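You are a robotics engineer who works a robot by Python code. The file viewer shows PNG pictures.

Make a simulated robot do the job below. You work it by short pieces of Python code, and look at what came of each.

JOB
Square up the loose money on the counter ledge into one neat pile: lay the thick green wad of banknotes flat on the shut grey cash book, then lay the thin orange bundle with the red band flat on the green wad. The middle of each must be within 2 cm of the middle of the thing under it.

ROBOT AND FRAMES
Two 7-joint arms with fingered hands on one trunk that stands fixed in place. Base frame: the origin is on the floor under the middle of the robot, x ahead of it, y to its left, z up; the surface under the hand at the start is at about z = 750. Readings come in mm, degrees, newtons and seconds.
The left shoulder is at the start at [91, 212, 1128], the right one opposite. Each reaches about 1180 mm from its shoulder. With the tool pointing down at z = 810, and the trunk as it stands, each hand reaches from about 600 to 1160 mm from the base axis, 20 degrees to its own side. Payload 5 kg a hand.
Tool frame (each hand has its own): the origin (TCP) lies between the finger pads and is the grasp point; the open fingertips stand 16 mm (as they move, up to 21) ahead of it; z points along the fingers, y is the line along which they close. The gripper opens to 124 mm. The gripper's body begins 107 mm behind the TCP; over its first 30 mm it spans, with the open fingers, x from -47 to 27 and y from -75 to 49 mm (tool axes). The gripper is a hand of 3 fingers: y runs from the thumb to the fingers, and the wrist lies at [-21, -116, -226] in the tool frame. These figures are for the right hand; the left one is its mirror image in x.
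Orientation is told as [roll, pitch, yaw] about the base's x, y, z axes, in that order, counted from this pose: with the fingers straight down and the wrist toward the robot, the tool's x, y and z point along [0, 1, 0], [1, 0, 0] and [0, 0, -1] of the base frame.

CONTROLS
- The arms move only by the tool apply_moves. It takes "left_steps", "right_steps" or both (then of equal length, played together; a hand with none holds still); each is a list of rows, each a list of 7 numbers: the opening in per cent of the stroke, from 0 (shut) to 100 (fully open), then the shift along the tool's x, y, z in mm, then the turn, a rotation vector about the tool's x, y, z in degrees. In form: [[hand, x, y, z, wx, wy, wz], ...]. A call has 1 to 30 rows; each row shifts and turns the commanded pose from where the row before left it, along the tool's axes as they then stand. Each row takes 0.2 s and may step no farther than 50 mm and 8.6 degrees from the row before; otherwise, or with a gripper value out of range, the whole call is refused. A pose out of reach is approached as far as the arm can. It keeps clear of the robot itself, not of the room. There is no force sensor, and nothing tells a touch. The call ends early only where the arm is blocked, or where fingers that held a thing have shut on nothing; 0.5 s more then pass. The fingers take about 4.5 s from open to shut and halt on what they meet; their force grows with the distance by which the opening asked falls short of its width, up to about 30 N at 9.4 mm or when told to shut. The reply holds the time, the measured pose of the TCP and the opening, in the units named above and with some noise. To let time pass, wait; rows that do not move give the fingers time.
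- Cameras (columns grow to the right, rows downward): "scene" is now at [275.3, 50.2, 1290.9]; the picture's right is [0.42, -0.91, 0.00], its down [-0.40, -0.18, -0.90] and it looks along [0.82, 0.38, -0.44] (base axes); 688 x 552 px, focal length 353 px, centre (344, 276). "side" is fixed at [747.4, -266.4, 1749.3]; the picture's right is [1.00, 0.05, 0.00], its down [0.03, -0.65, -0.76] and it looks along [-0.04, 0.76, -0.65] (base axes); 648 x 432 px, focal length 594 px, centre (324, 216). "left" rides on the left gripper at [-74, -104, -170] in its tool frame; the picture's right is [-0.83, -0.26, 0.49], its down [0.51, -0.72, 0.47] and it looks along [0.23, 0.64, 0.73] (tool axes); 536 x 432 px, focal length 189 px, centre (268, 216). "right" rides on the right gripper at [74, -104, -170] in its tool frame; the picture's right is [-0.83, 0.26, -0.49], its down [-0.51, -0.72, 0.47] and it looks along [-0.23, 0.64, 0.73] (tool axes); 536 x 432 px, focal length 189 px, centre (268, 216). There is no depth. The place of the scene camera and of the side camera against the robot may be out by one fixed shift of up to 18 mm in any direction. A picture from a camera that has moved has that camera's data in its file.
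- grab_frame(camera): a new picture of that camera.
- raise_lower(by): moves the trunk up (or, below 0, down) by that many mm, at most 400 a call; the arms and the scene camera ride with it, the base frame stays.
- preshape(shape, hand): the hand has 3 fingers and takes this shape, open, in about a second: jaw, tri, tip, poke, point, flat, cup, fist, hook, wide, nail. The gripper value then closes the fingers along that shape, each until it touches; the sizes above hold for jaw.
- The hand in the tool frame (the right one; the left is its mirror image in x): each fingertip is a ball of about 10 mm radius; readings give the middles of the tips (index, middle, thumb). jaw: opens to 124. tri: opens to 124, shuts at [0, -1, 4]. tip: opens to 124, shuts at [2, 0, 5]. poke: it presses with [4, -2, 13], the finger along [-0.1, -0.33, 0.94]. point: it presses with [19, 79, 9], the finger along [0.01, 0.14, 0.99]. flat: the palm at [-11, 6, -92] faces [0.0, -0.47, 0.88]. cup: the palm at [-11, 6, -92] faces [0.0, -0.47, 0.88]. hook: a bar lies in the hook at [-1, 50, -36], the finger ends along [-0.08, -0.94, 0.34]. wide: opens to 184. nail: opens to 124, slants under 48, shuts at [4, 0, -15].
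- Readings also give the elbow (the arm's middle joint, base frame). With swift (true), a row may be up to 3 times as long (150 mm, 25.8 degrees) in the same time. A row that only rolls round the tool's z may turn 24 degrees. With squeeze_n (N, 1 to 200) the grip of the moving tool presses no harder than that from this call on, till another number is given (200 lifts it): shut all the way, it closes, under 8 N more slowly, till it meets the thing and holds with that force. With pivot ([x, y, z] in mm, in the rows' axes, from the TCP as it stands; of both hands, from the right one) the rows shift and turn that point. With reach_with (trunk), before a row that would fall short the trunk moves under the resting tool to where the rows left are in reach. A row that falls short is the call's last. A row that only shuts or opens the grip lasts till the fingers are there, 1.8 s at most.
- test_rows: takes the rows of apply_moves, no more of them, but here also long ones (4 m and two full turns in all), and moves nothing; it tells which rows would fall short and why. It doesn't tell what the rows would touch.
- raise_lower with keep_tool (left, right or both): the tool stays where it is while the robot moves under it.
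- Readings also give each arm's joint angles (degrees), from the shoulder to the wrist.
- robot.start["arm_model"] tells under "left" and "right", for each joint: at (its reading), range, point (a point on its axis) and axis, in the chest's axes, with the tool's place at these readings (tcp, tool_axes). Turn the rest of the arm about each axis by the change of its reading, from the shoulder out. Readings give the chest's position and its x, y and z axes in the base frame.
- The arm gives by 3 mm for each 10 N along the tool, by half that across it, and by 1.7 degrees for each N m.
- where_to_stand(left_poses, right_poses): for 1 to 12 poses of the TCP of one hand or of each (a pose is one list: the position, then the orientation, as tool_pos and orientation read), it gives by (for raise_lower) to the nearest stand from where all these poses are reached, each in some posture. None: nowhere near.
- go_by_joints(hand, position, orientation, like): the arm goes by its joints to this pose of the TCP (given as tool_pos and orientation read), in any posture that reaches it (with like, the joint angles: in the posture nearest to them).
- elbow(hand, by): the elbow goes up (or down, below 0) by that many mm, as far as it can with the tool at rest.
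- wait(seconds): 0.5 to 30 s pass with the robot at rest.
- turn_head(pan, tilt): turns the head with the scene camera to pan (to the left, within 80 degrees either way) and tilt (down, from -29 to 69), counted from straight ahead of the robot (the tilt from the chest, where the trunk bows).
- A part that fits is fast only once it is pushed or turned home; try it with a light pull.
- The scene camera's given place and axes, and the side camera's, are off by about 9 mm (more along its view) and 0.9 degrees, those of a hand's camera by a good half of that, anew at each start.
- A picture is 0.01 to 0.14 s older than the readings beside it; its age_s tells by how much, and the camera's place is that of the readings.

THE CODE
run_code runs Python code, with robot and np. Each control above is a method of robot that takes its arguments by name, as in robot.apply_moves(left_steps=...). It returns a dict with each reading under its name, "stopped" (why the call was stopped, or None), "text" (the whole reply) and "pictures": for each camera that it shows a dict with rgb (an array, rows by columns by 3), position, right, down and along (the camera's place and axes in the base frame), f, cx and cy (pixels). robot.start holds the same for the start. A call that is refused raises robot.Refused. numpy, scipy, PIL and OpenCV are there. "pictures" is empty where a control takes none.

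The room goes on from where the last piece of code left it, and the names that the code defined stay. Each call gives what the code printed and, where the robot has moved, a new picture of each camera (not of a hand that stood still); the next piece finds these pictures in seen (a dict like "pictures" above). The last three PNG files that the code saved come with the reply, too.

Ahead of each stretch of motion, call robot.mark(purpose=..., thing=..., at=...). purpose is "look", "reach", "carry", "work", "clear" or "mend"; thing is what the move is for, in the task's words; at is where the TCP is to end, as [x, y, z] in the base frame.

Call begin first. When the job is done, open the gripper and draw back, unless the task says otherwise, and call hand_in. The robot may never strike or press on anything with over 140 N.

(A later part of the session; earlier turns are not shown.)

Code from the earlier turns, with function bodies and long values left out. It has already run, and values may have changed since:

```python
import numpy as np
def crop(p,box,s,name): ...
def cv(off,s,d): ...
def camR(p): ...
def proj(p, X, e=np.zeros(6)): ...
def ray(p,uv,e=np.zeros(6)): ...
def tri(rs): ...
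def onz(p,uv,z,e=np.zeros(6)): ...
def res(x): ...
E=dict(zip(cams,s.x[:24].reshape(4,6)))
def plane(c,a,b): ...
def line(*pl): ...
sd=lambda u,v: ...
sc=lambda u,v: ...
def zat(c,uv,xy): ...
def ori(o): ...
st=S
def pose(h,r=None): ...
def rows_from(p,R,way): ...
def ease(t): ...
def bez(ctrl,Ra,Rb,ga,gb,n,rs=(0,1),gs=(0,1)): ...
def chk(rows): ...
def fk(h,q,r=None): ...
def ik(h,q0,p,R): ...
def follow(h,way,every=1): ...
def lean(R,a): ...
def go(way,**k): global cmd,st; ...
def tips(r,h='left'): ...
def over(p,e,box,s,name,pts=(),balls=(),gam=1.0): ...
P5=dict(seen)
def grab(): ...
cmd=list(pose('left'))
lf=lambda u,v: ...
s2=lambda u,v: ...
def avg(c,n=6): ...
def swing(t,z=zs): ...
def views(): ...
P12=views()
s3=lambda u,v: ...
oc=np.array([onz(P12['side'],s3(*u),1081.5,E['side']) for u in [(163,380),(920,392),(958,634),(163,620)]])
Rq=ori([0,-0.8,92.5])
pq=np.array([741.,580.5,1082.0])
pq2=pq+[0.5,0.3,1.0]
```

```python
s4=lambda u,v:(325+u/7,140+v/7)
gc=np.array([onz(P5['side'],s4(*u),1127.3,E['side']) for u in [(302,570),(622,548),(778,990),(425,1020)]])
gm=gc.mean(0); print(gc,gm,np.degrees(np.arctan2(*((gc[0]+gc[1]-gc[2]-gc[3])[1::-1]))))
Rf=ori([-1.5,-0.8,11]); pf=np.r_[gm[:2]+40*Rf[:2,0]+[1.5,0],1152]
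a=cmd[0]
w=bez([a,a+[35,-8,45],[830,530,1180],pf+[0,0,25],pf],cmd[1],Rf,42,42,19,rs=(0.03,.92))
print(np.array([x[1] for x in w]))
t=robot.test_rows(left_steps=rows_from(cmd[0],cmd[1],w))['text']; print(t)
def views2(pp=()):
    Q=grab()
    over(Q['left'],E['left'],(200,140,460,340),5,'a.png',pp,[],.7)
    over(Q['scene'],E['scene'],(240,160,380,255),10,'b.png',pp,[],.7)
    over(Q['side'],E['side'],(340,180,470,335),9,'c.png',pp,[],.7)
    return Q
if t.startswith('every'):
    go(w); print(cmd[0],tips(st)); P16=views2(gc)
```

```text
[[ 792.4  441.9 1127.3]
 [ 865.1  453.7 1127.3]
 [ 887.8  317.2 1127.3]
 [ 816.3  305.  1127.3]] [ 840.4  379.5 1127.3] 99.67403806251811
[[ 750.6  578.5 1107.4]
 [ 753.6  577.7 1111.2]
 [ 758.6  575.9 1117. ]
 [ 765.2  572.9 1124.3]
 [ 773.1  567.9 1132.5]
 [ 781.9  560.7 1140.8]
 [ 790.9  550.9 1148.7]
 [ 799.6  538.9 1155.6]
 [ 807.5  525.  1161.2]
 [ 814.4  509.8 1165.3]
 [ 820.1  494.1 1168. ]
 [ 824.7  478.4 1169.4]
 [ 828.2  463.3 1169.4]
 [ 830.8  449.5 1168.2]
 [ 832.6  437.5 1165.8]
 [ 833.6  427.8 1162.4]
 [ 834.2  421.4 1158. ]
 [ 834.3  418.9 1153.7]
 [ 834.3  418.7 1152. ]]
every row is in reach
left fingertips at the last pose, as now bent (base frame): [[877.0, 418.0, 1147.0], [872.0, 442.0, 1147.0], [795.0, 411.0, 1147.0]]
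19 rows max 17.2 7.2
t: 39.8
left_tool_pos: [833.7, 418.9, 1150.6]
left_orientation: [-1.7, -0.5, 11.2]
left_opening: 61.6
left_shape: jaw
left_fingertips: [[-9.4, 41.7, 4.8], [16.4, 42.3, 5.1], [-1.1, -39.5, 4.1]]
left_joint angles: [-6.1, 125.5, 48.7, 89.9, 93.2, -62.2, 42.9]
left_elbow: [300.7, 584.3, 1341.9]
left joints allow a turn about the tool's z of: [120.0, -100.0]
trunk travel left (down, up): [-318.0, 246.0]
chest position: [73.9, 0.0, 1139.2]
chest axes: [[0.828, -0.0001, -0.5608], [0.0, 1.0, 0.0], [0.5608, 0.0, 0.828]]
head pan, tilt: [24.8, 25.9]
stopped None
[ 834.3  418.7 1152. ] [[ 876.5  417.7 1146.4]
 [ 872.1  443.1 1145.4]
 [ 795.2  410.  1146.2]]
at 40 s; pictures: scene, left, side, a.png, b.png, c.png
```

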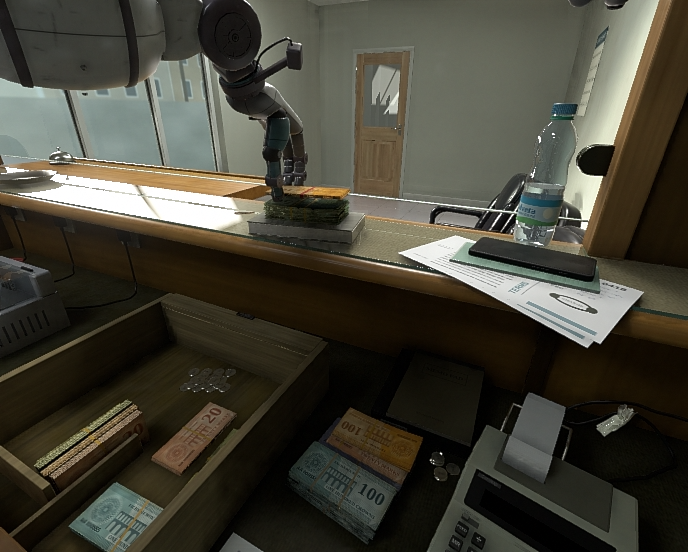

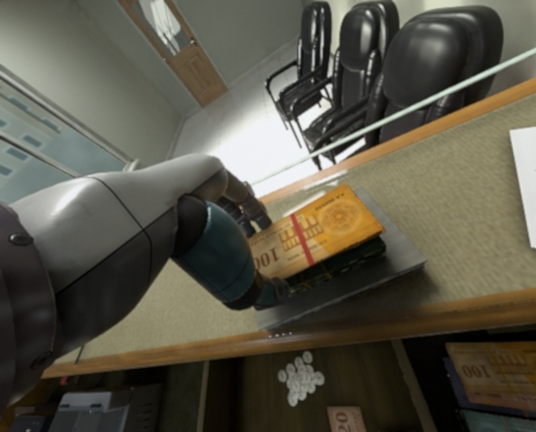

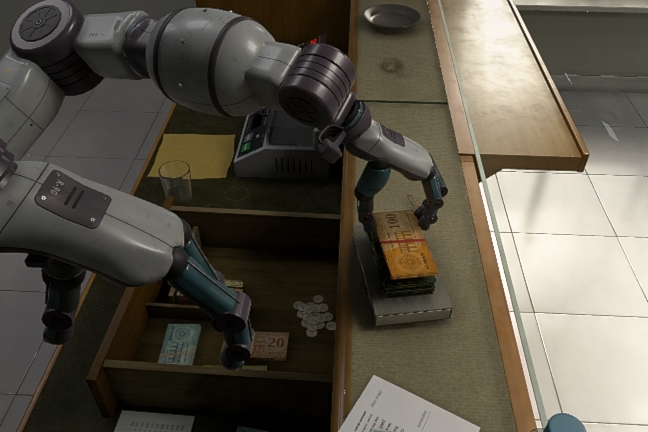

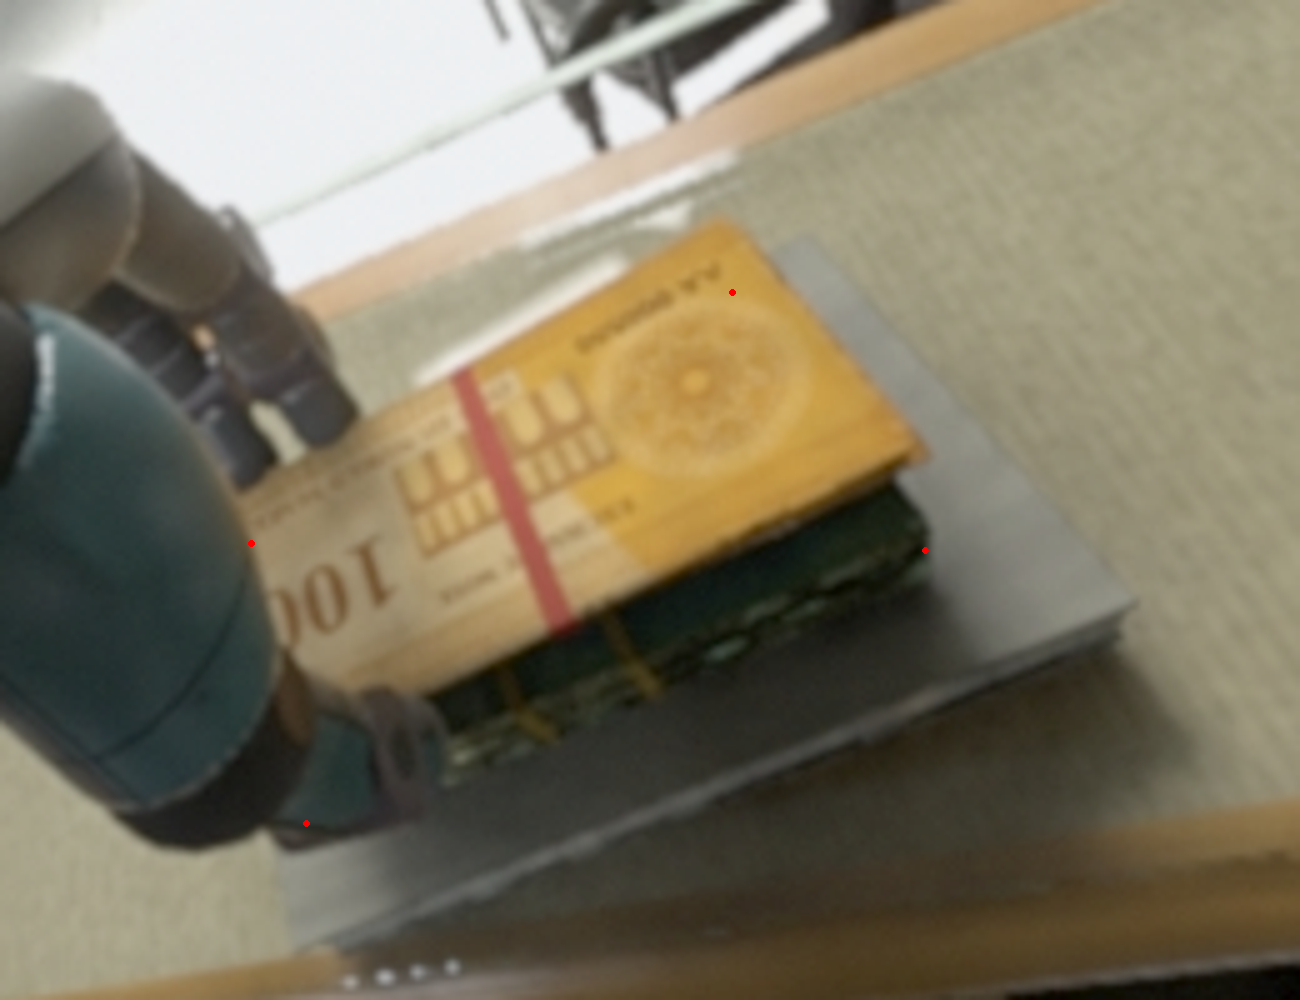

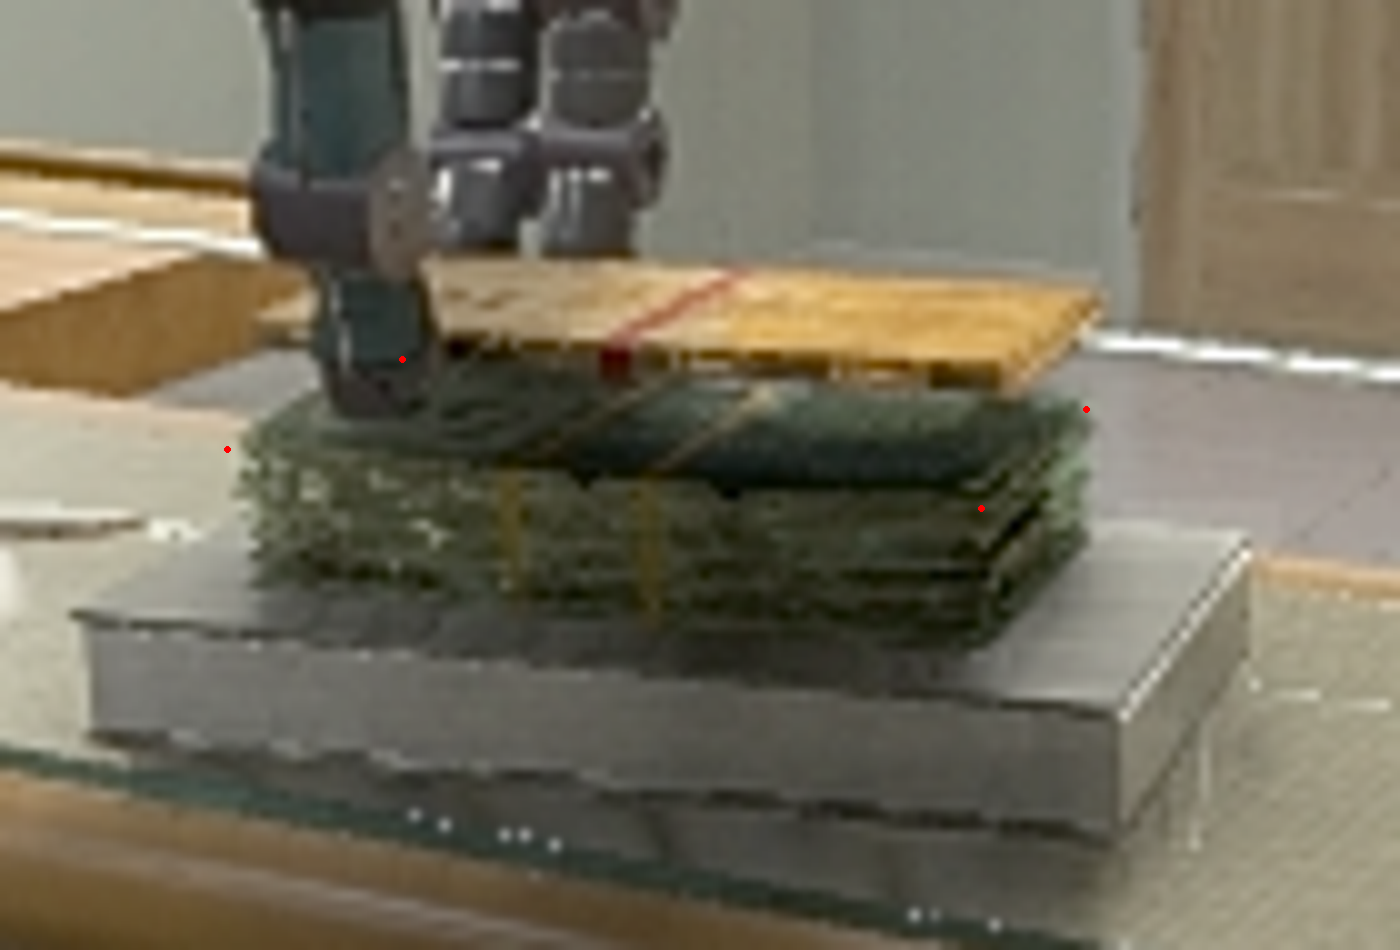

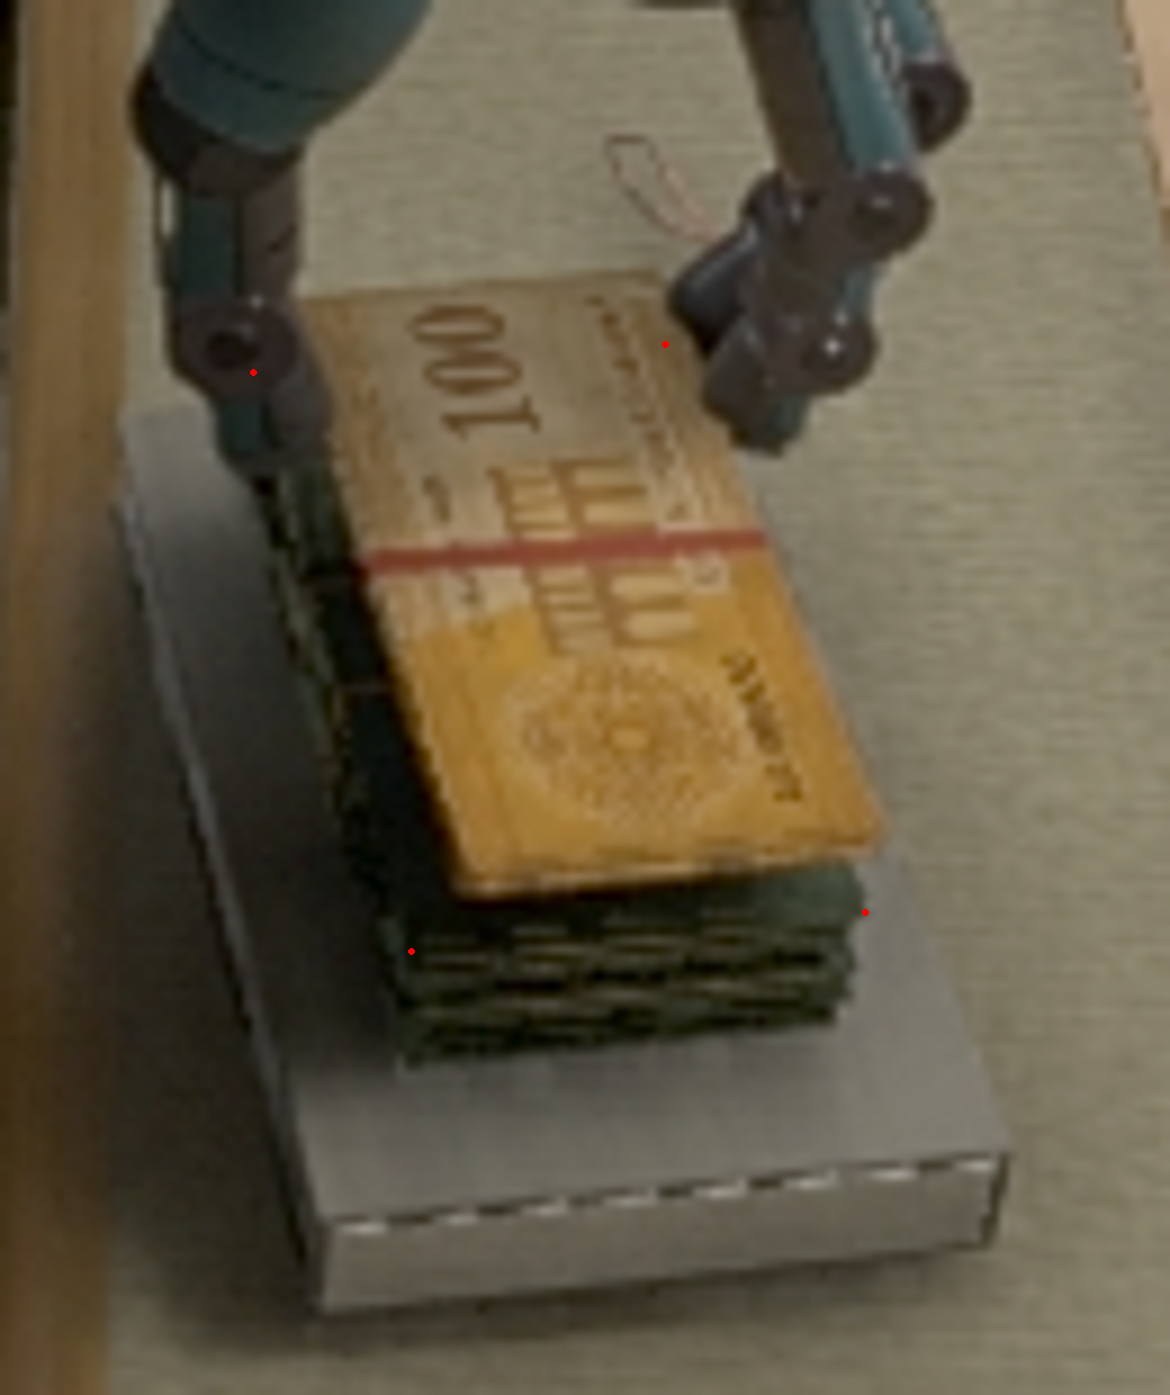

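```python
sS=lambda u,v:(340+u/9,180+v/9); sC=lambda u,v:(240+u/10,160+v/10)
def t2(Q,a,b): return tri([ray(Q['side'],sS(*a),E['side']),ray(Q['scene'],sC(*b),E['scene'])])
print('oNR',t2(P16,(465,875),(1003,367)),'oFR',t2(P16,(884,828),(1103,290)))
print('band',t2(P16,(365,562),(615,350)),t2(P16,(762,538),(742,270)))
print('gNR',t2(P16,(411,945),(983,497)),'gFR',t2(P16,(864,905),(1088,402)))
oo=np.array([onz(P16['side'],sS(*u),1148.5,E['side']) for u in [(285,300),(655,268),(884,828),(465,875)]])
print(oo,oo.mean(0),np.degrees(np.arctan2(*((oo[0]+oo[1]-oo[2]-oo[3])[1::-1]))),gm)
```

```text
oNR [ 822.7  302.9 1149.1] oFR [ 887.6  314.1 1149.7]
band [ 809.1  371.1 1148.7] [ 874.   381.4 1148.9]
gNR [ 816.1  304.6 1129.4] gFR [ 887.4  317.  1128.9]
[[ 796.7  436.8 1148.5]
 [ 861.   449.1 1148.5]
 [ 887.9  315.1 1148.5]
 [ 822.9  301.5 1148.5]] [ 842.1  375.6 1148.5] 101.12540834564433 [ 840.4  379.5 1127.3]
at 40 s; pictures: none, as the robot has not moved
```

```python
Rf2=ori([-1.2,-0.8,9.9]); pf2=np.array([pf[0]-0.7,pf[1]+2,1136.3])
go(bez([cmd[0],pf2],cmd[1],Rf2,42,42,5))
print(tips(st)); P17=views2()
```

```text
5 rows max 4.7 0.3
t: 41.1
left_tool_pos: [833.3, 420.0, 1138.8]
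left_orientation: [-1.6, -0.5, 9.7]
left_opening: 61.6
left_shape: jaw
left_fingertips: [[-9.2, 40.9, 5.6], [16.4, 42.3, 5.1], [-1.1, -39.5, 4.1]]
left_joint angles: [-6.8, 124.7, 48.4, 90.6, 92.9, -60.8, 41.7]
left_elbow: [302.7, 592.0, 1333.2]
left joints allow a turn about the tool's z of: [130.0, -100.0]
trunk travel left (down, up): [-318.0, 246.0]
chest position: [74.8, -1.0, 1138.0]
chest axes: [[0.8283, 0.0002, -0.5603], [0.0, 1.0, 0.0002], [0.5603, -0.0002, 0.8283]]
head pan, tilt: [24.8, 25.9]
stopped None
[[ 875.2  417.7 1133.8]
 [ 872.3  443.2 1133.6]
 [ 794.6  412.2 1134.4]]
at 41 s; pictures: scene, left, side, a.png, b.png, c.png
```

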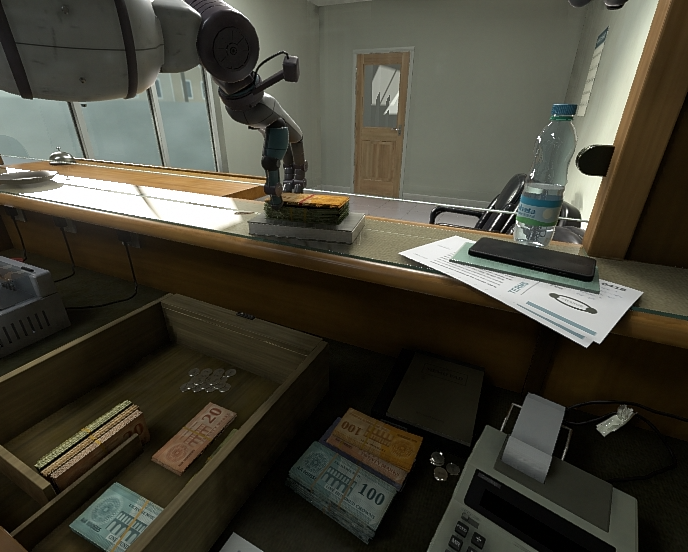

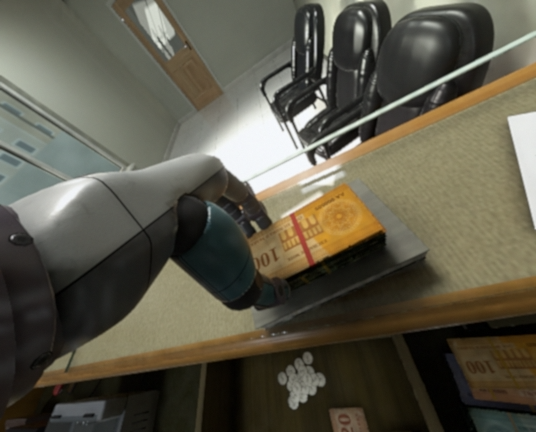

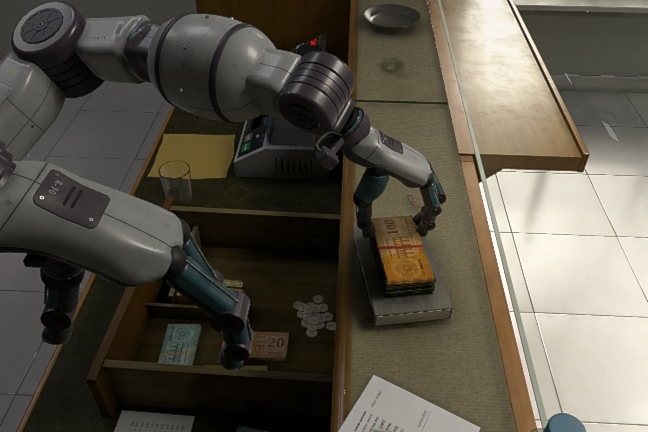

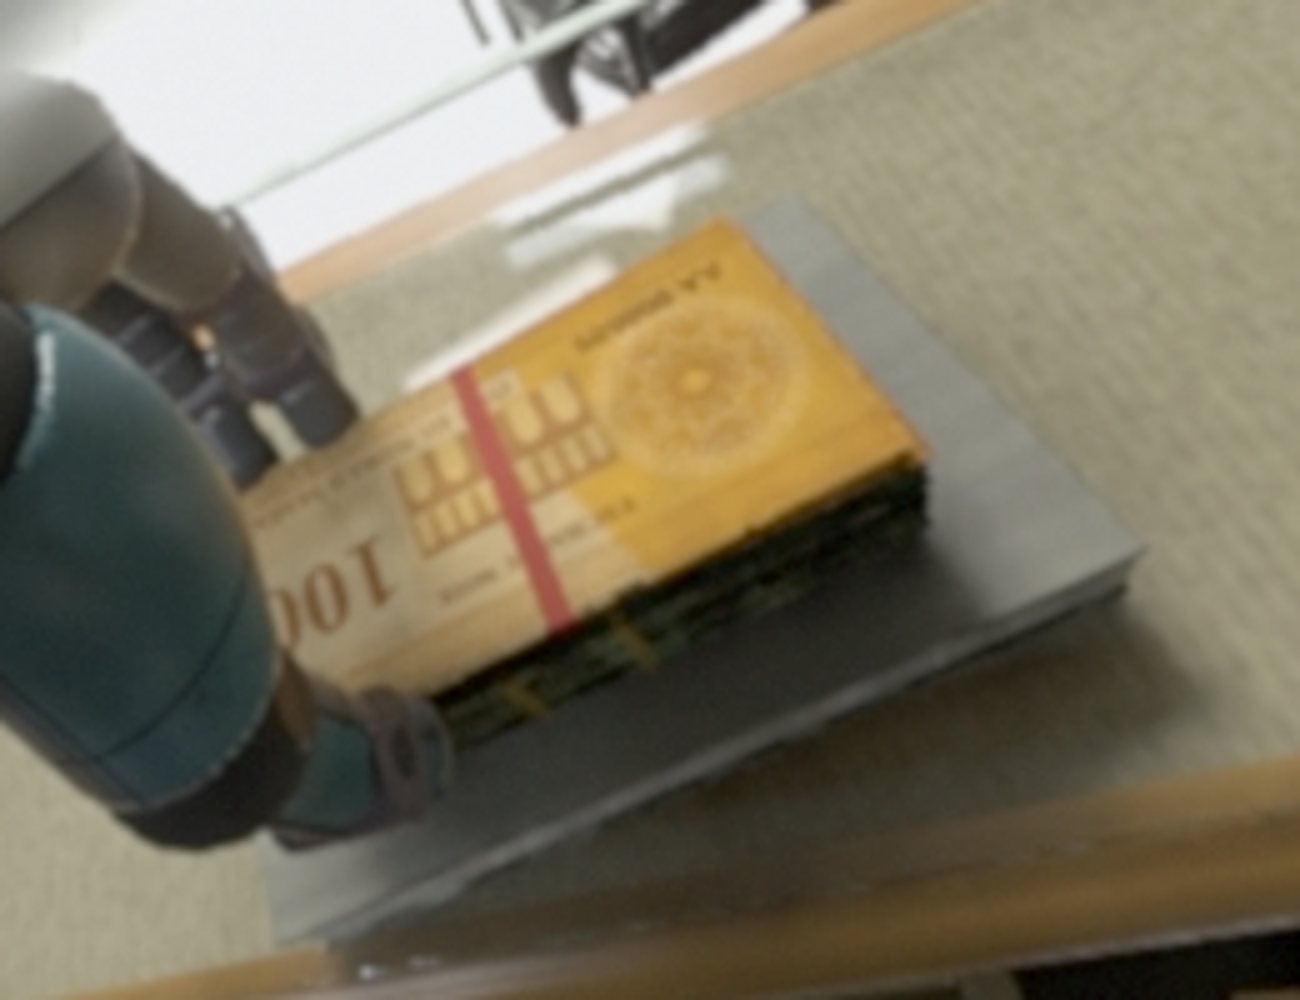

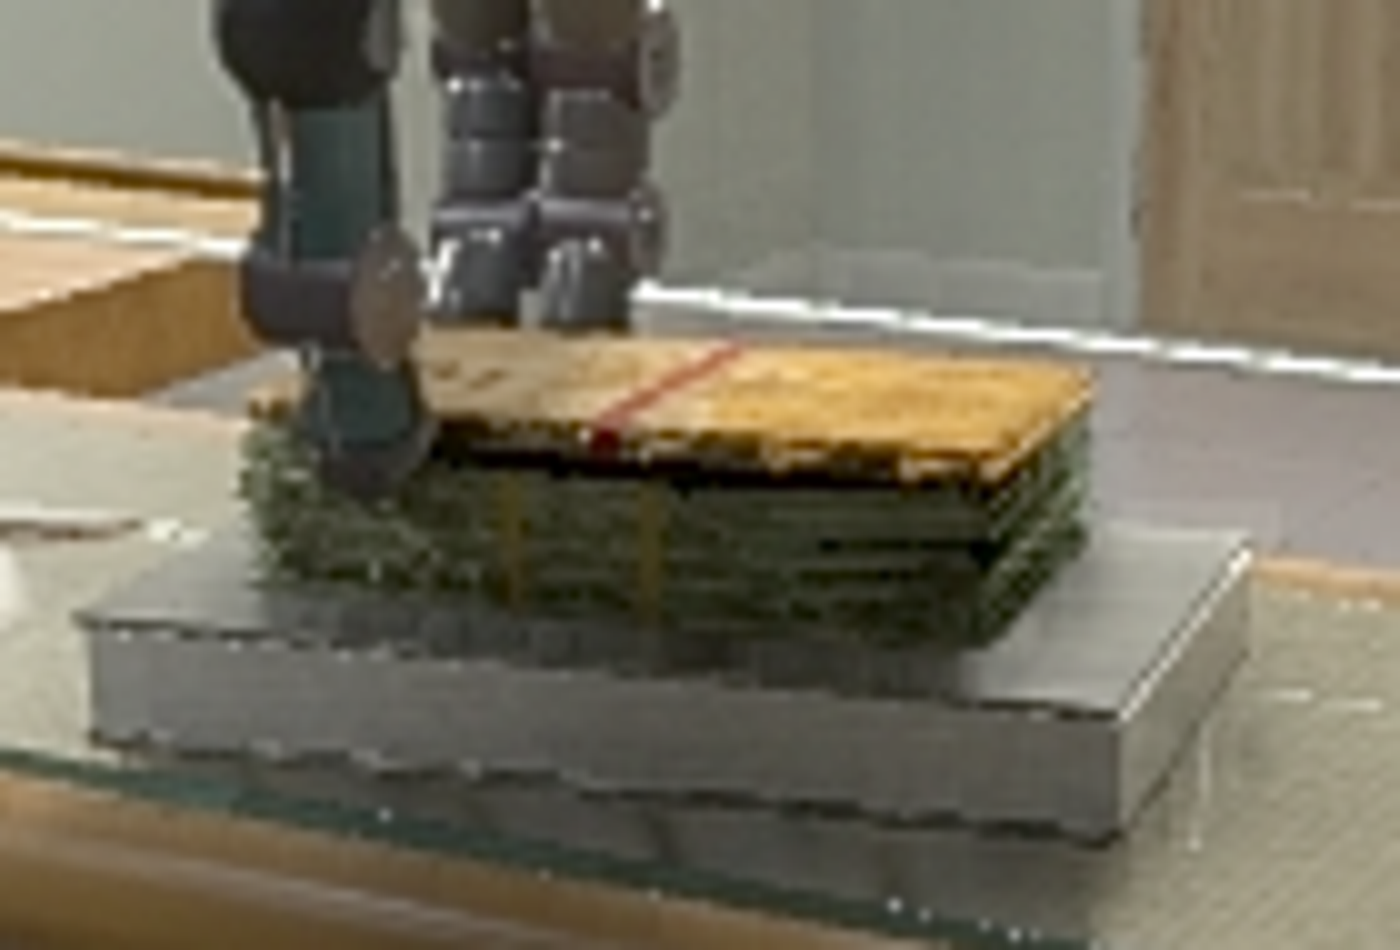

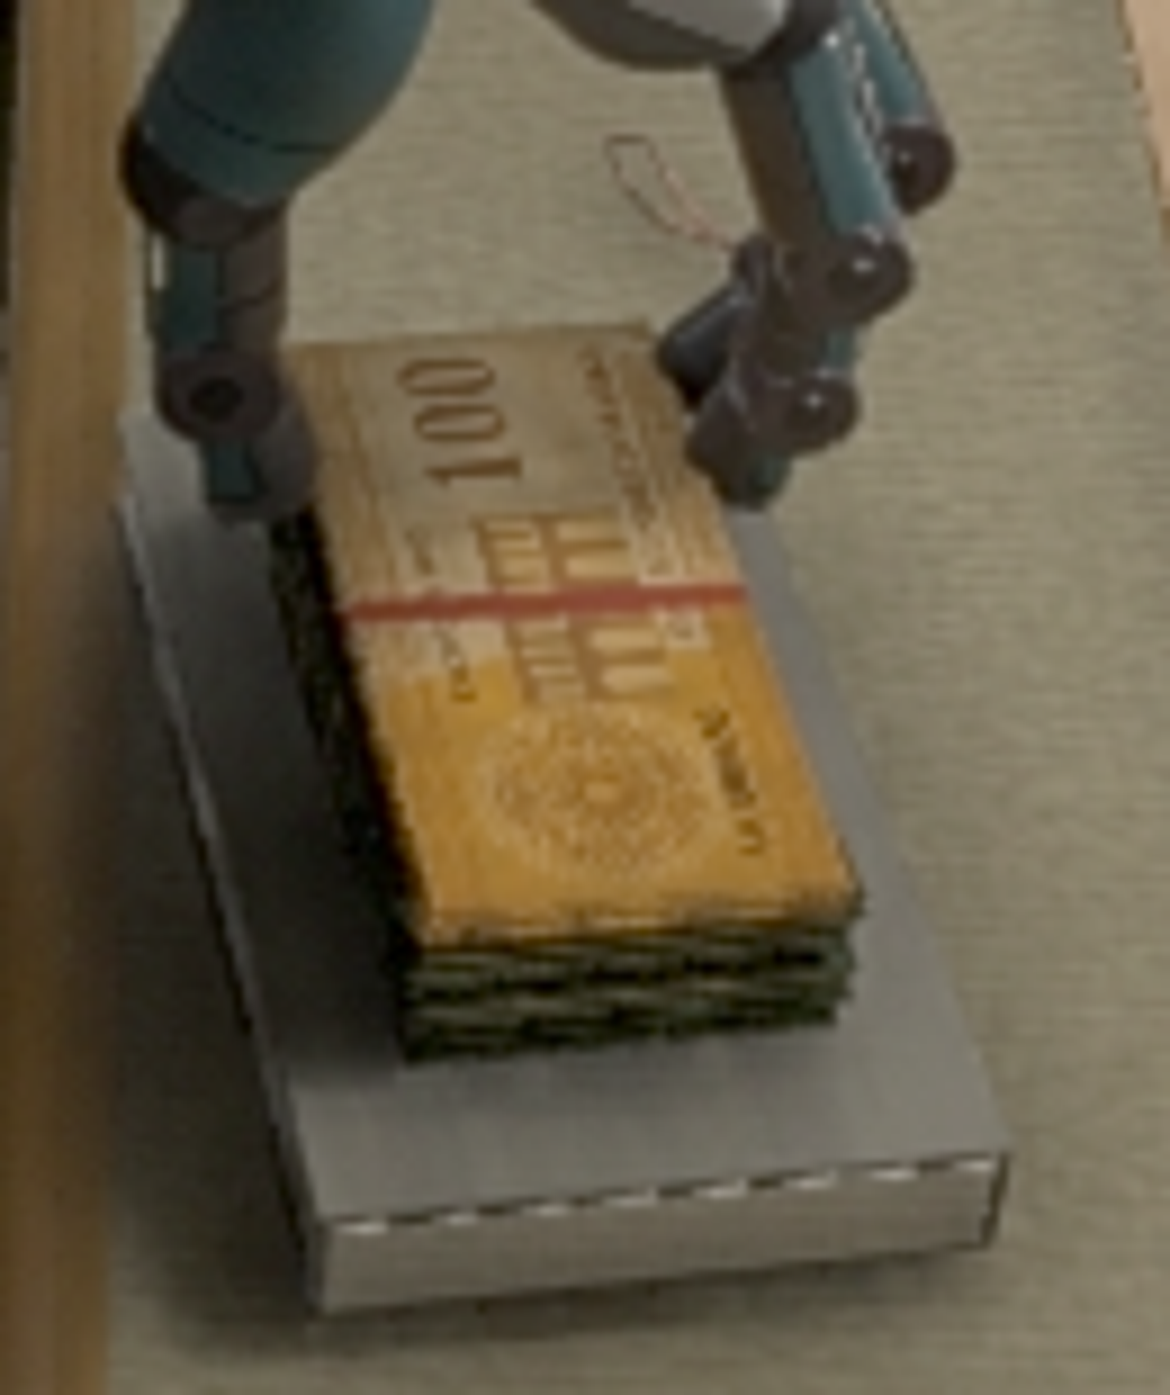

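```python
pe=np.array([690,470,1260.])
robot.mark(purpose='clear',thing='thin orange bundle with the red band',at=[690,470,1260])
w=[(68,pf2,Rf2)]+bez([pf2,pf2+[0,0,60],pf2+[-10,5,100],pe],Rf2,Rf2,68,100,12,gs=(0,.8))
go(w)
P18=views2()
```

```text
13 rows max 27.3 0.0
t: 45.1
left_tool_pos: [689.9, 471.1, 1261.9]
left_orientation: [-1.3, -0.6, 9.9]
left_opening: 116.7
left_shape: jaw
left_fingertips: [[-8.1, 70.8, 4.1], [15.7, 71.7, 5.2], [0.0, -71.9, 2.3]]
left_joint angles: [11.3, 112.9, 51.0, 99.1, 95.0, -79.6, 36.6]
left_elbow: [194.5, 642.6, 1314.0]
left joints allow a turn about the tool's z of: [120.0, -110.0]
trunk travel left (down, up): [-318.0, 246.0]
chest position: [74.9, 1.1, 1137.5]
chest axes: [[0.8278, 0.0, -0.561], [0.0, 1.0, -0.0001], [0.561, 0.0001, 0.8278]]
head pan, tilt: [24.8, 25.9]
stopped None
at 46 s; pictures: scene, left, side, a.png, b.png, c.png
```

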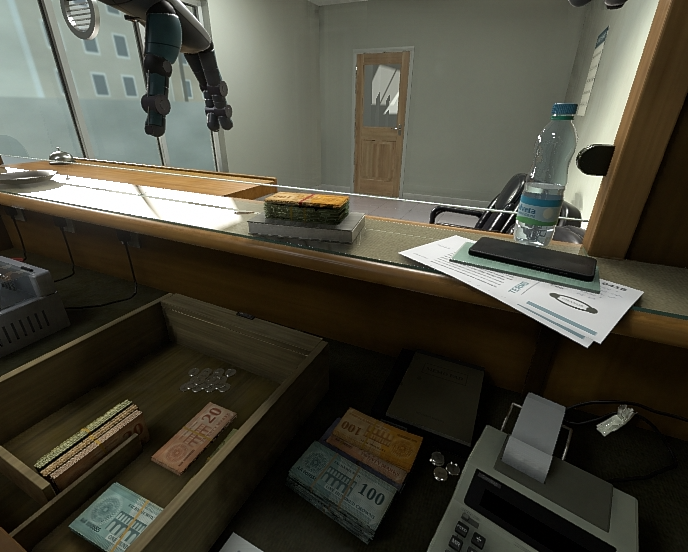

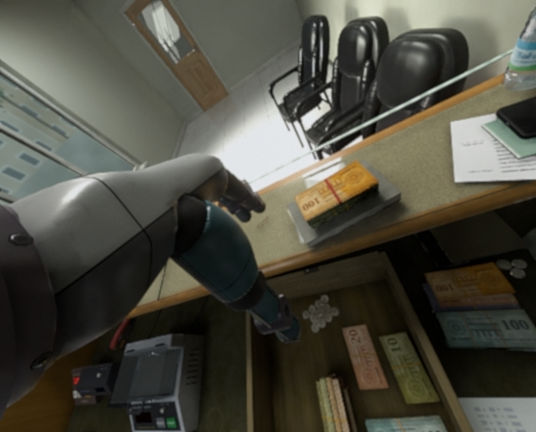

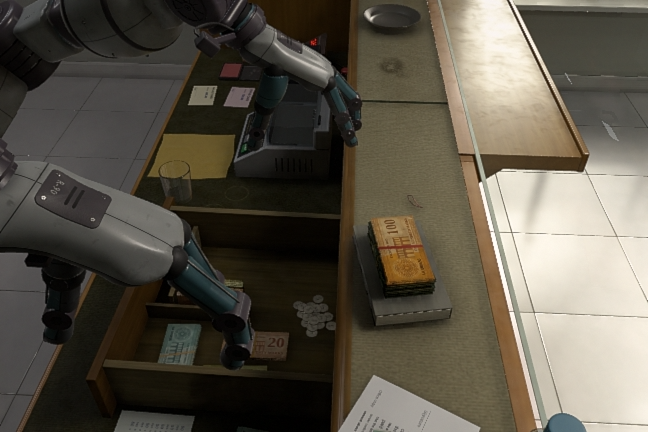

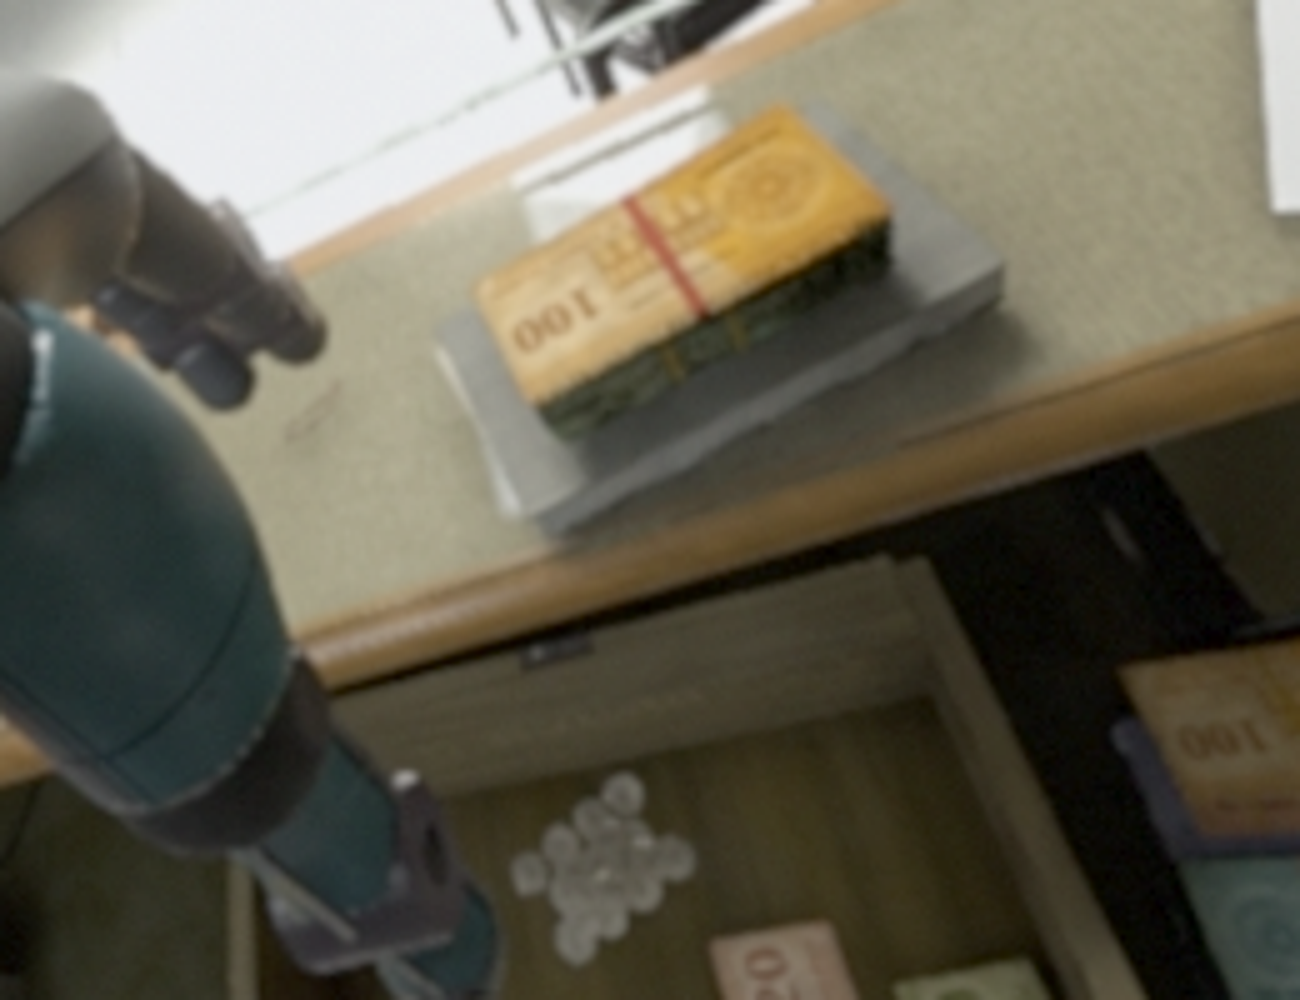

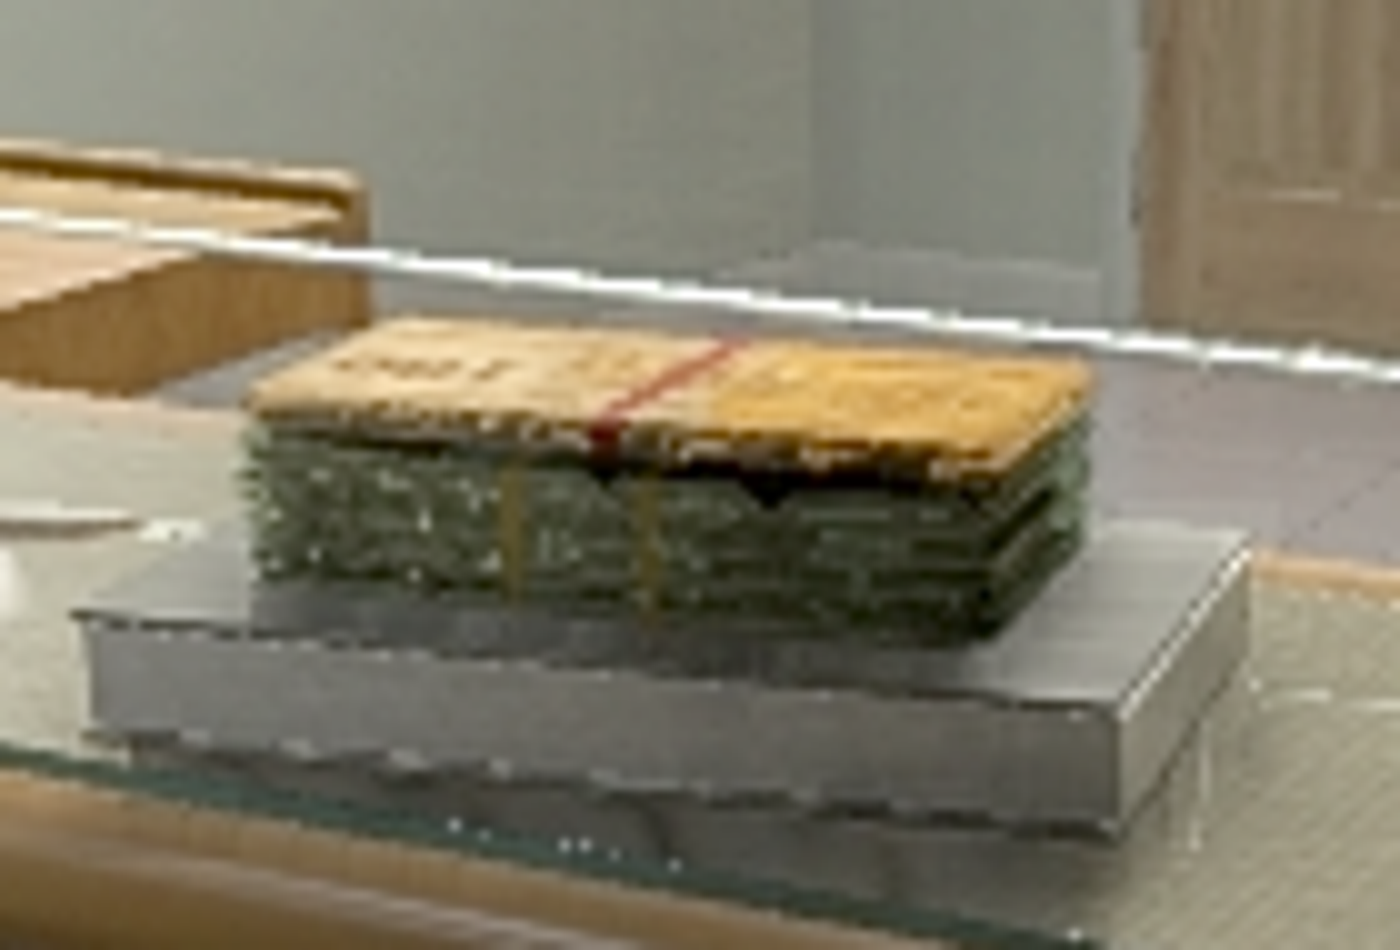

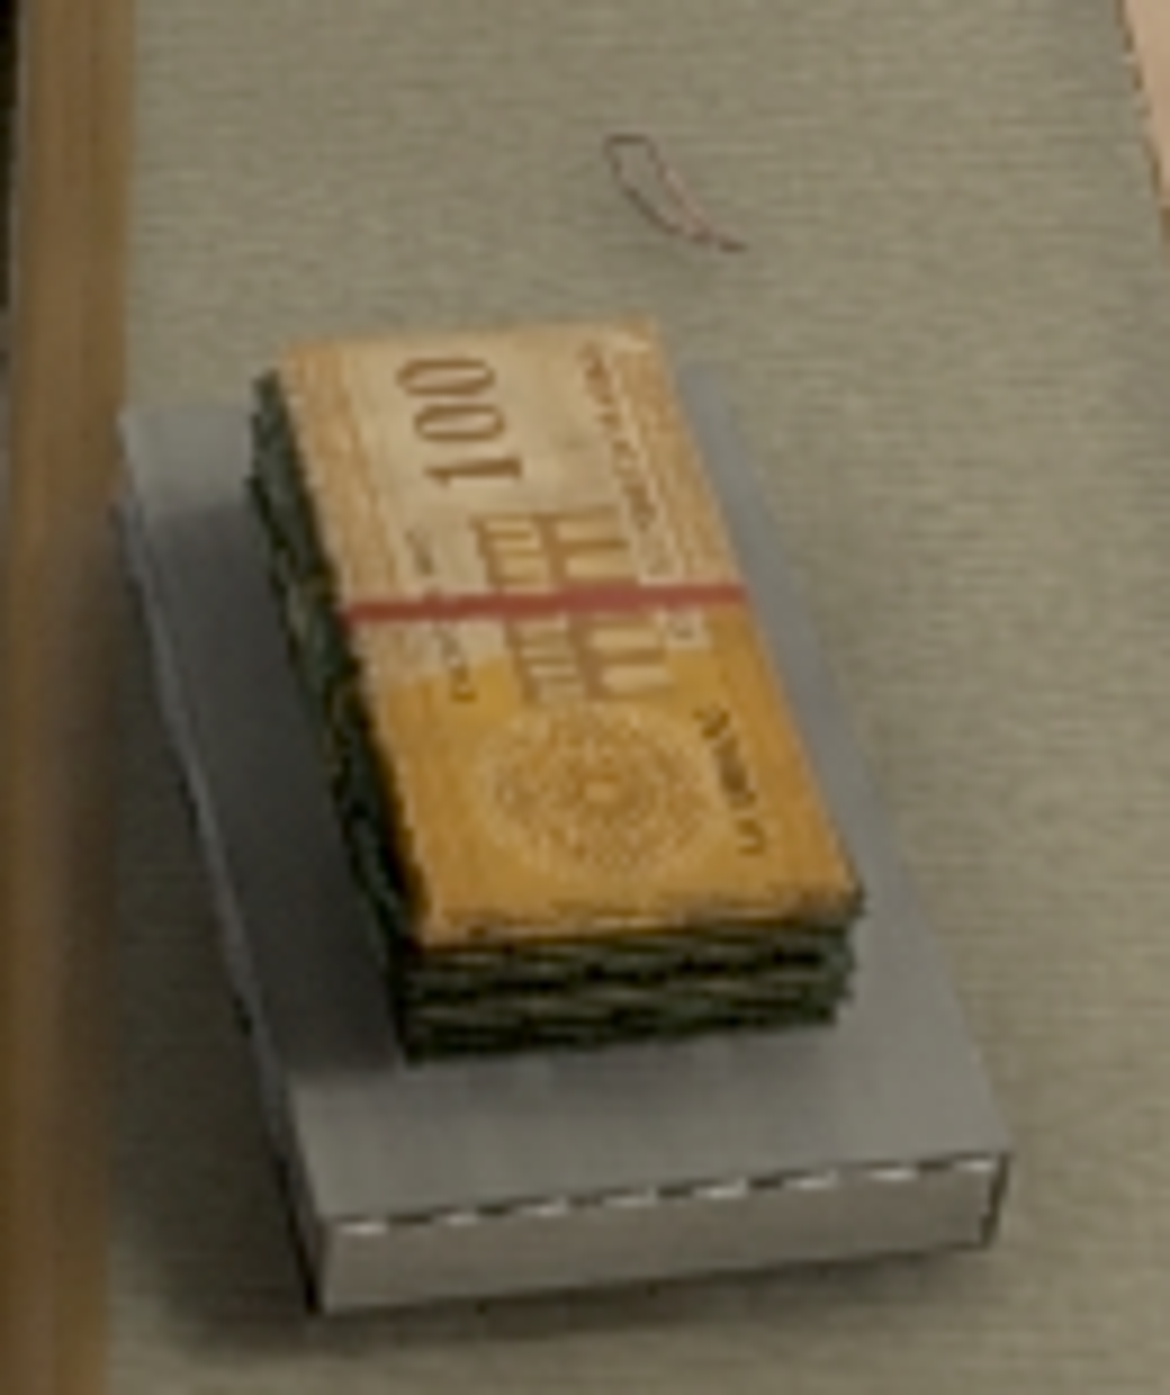

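```python
o=np.array([t2(P18,a,b) for a,b in [((277,347),(243,392)),((650,318),(395,315)),((860,888),(1092,362)),((425,925),(997,455))]])
b=np.array([t2(P18,a,b) for a,b in [((120,415),(75,610)),((1012,1148),(1250,533))]])
g=np.array([t2(P18,a,b) for a,b in [((252,378),(240,432)),((864,905),(1088,402))]])
print(o); print('orange',o.mean(0),'green',g.mean(0),'book',b.mean(0))
```

```text
[[ 795.9  439.5 1136.4]
 [ 861.4  451.5 1136. ]
 [ 885.6  314.8 1136.1]
 [ 817.7  302.7 1136.1]]
orange [ 840.1  377.1 1136.2] green [ 839.7  377.5 1129.5] book [ 840.7  376.7 1100.7]
at 46 s; pictures: none, as the robot has not moved
```

Request:
hand_in()

```text
Handed in.
```

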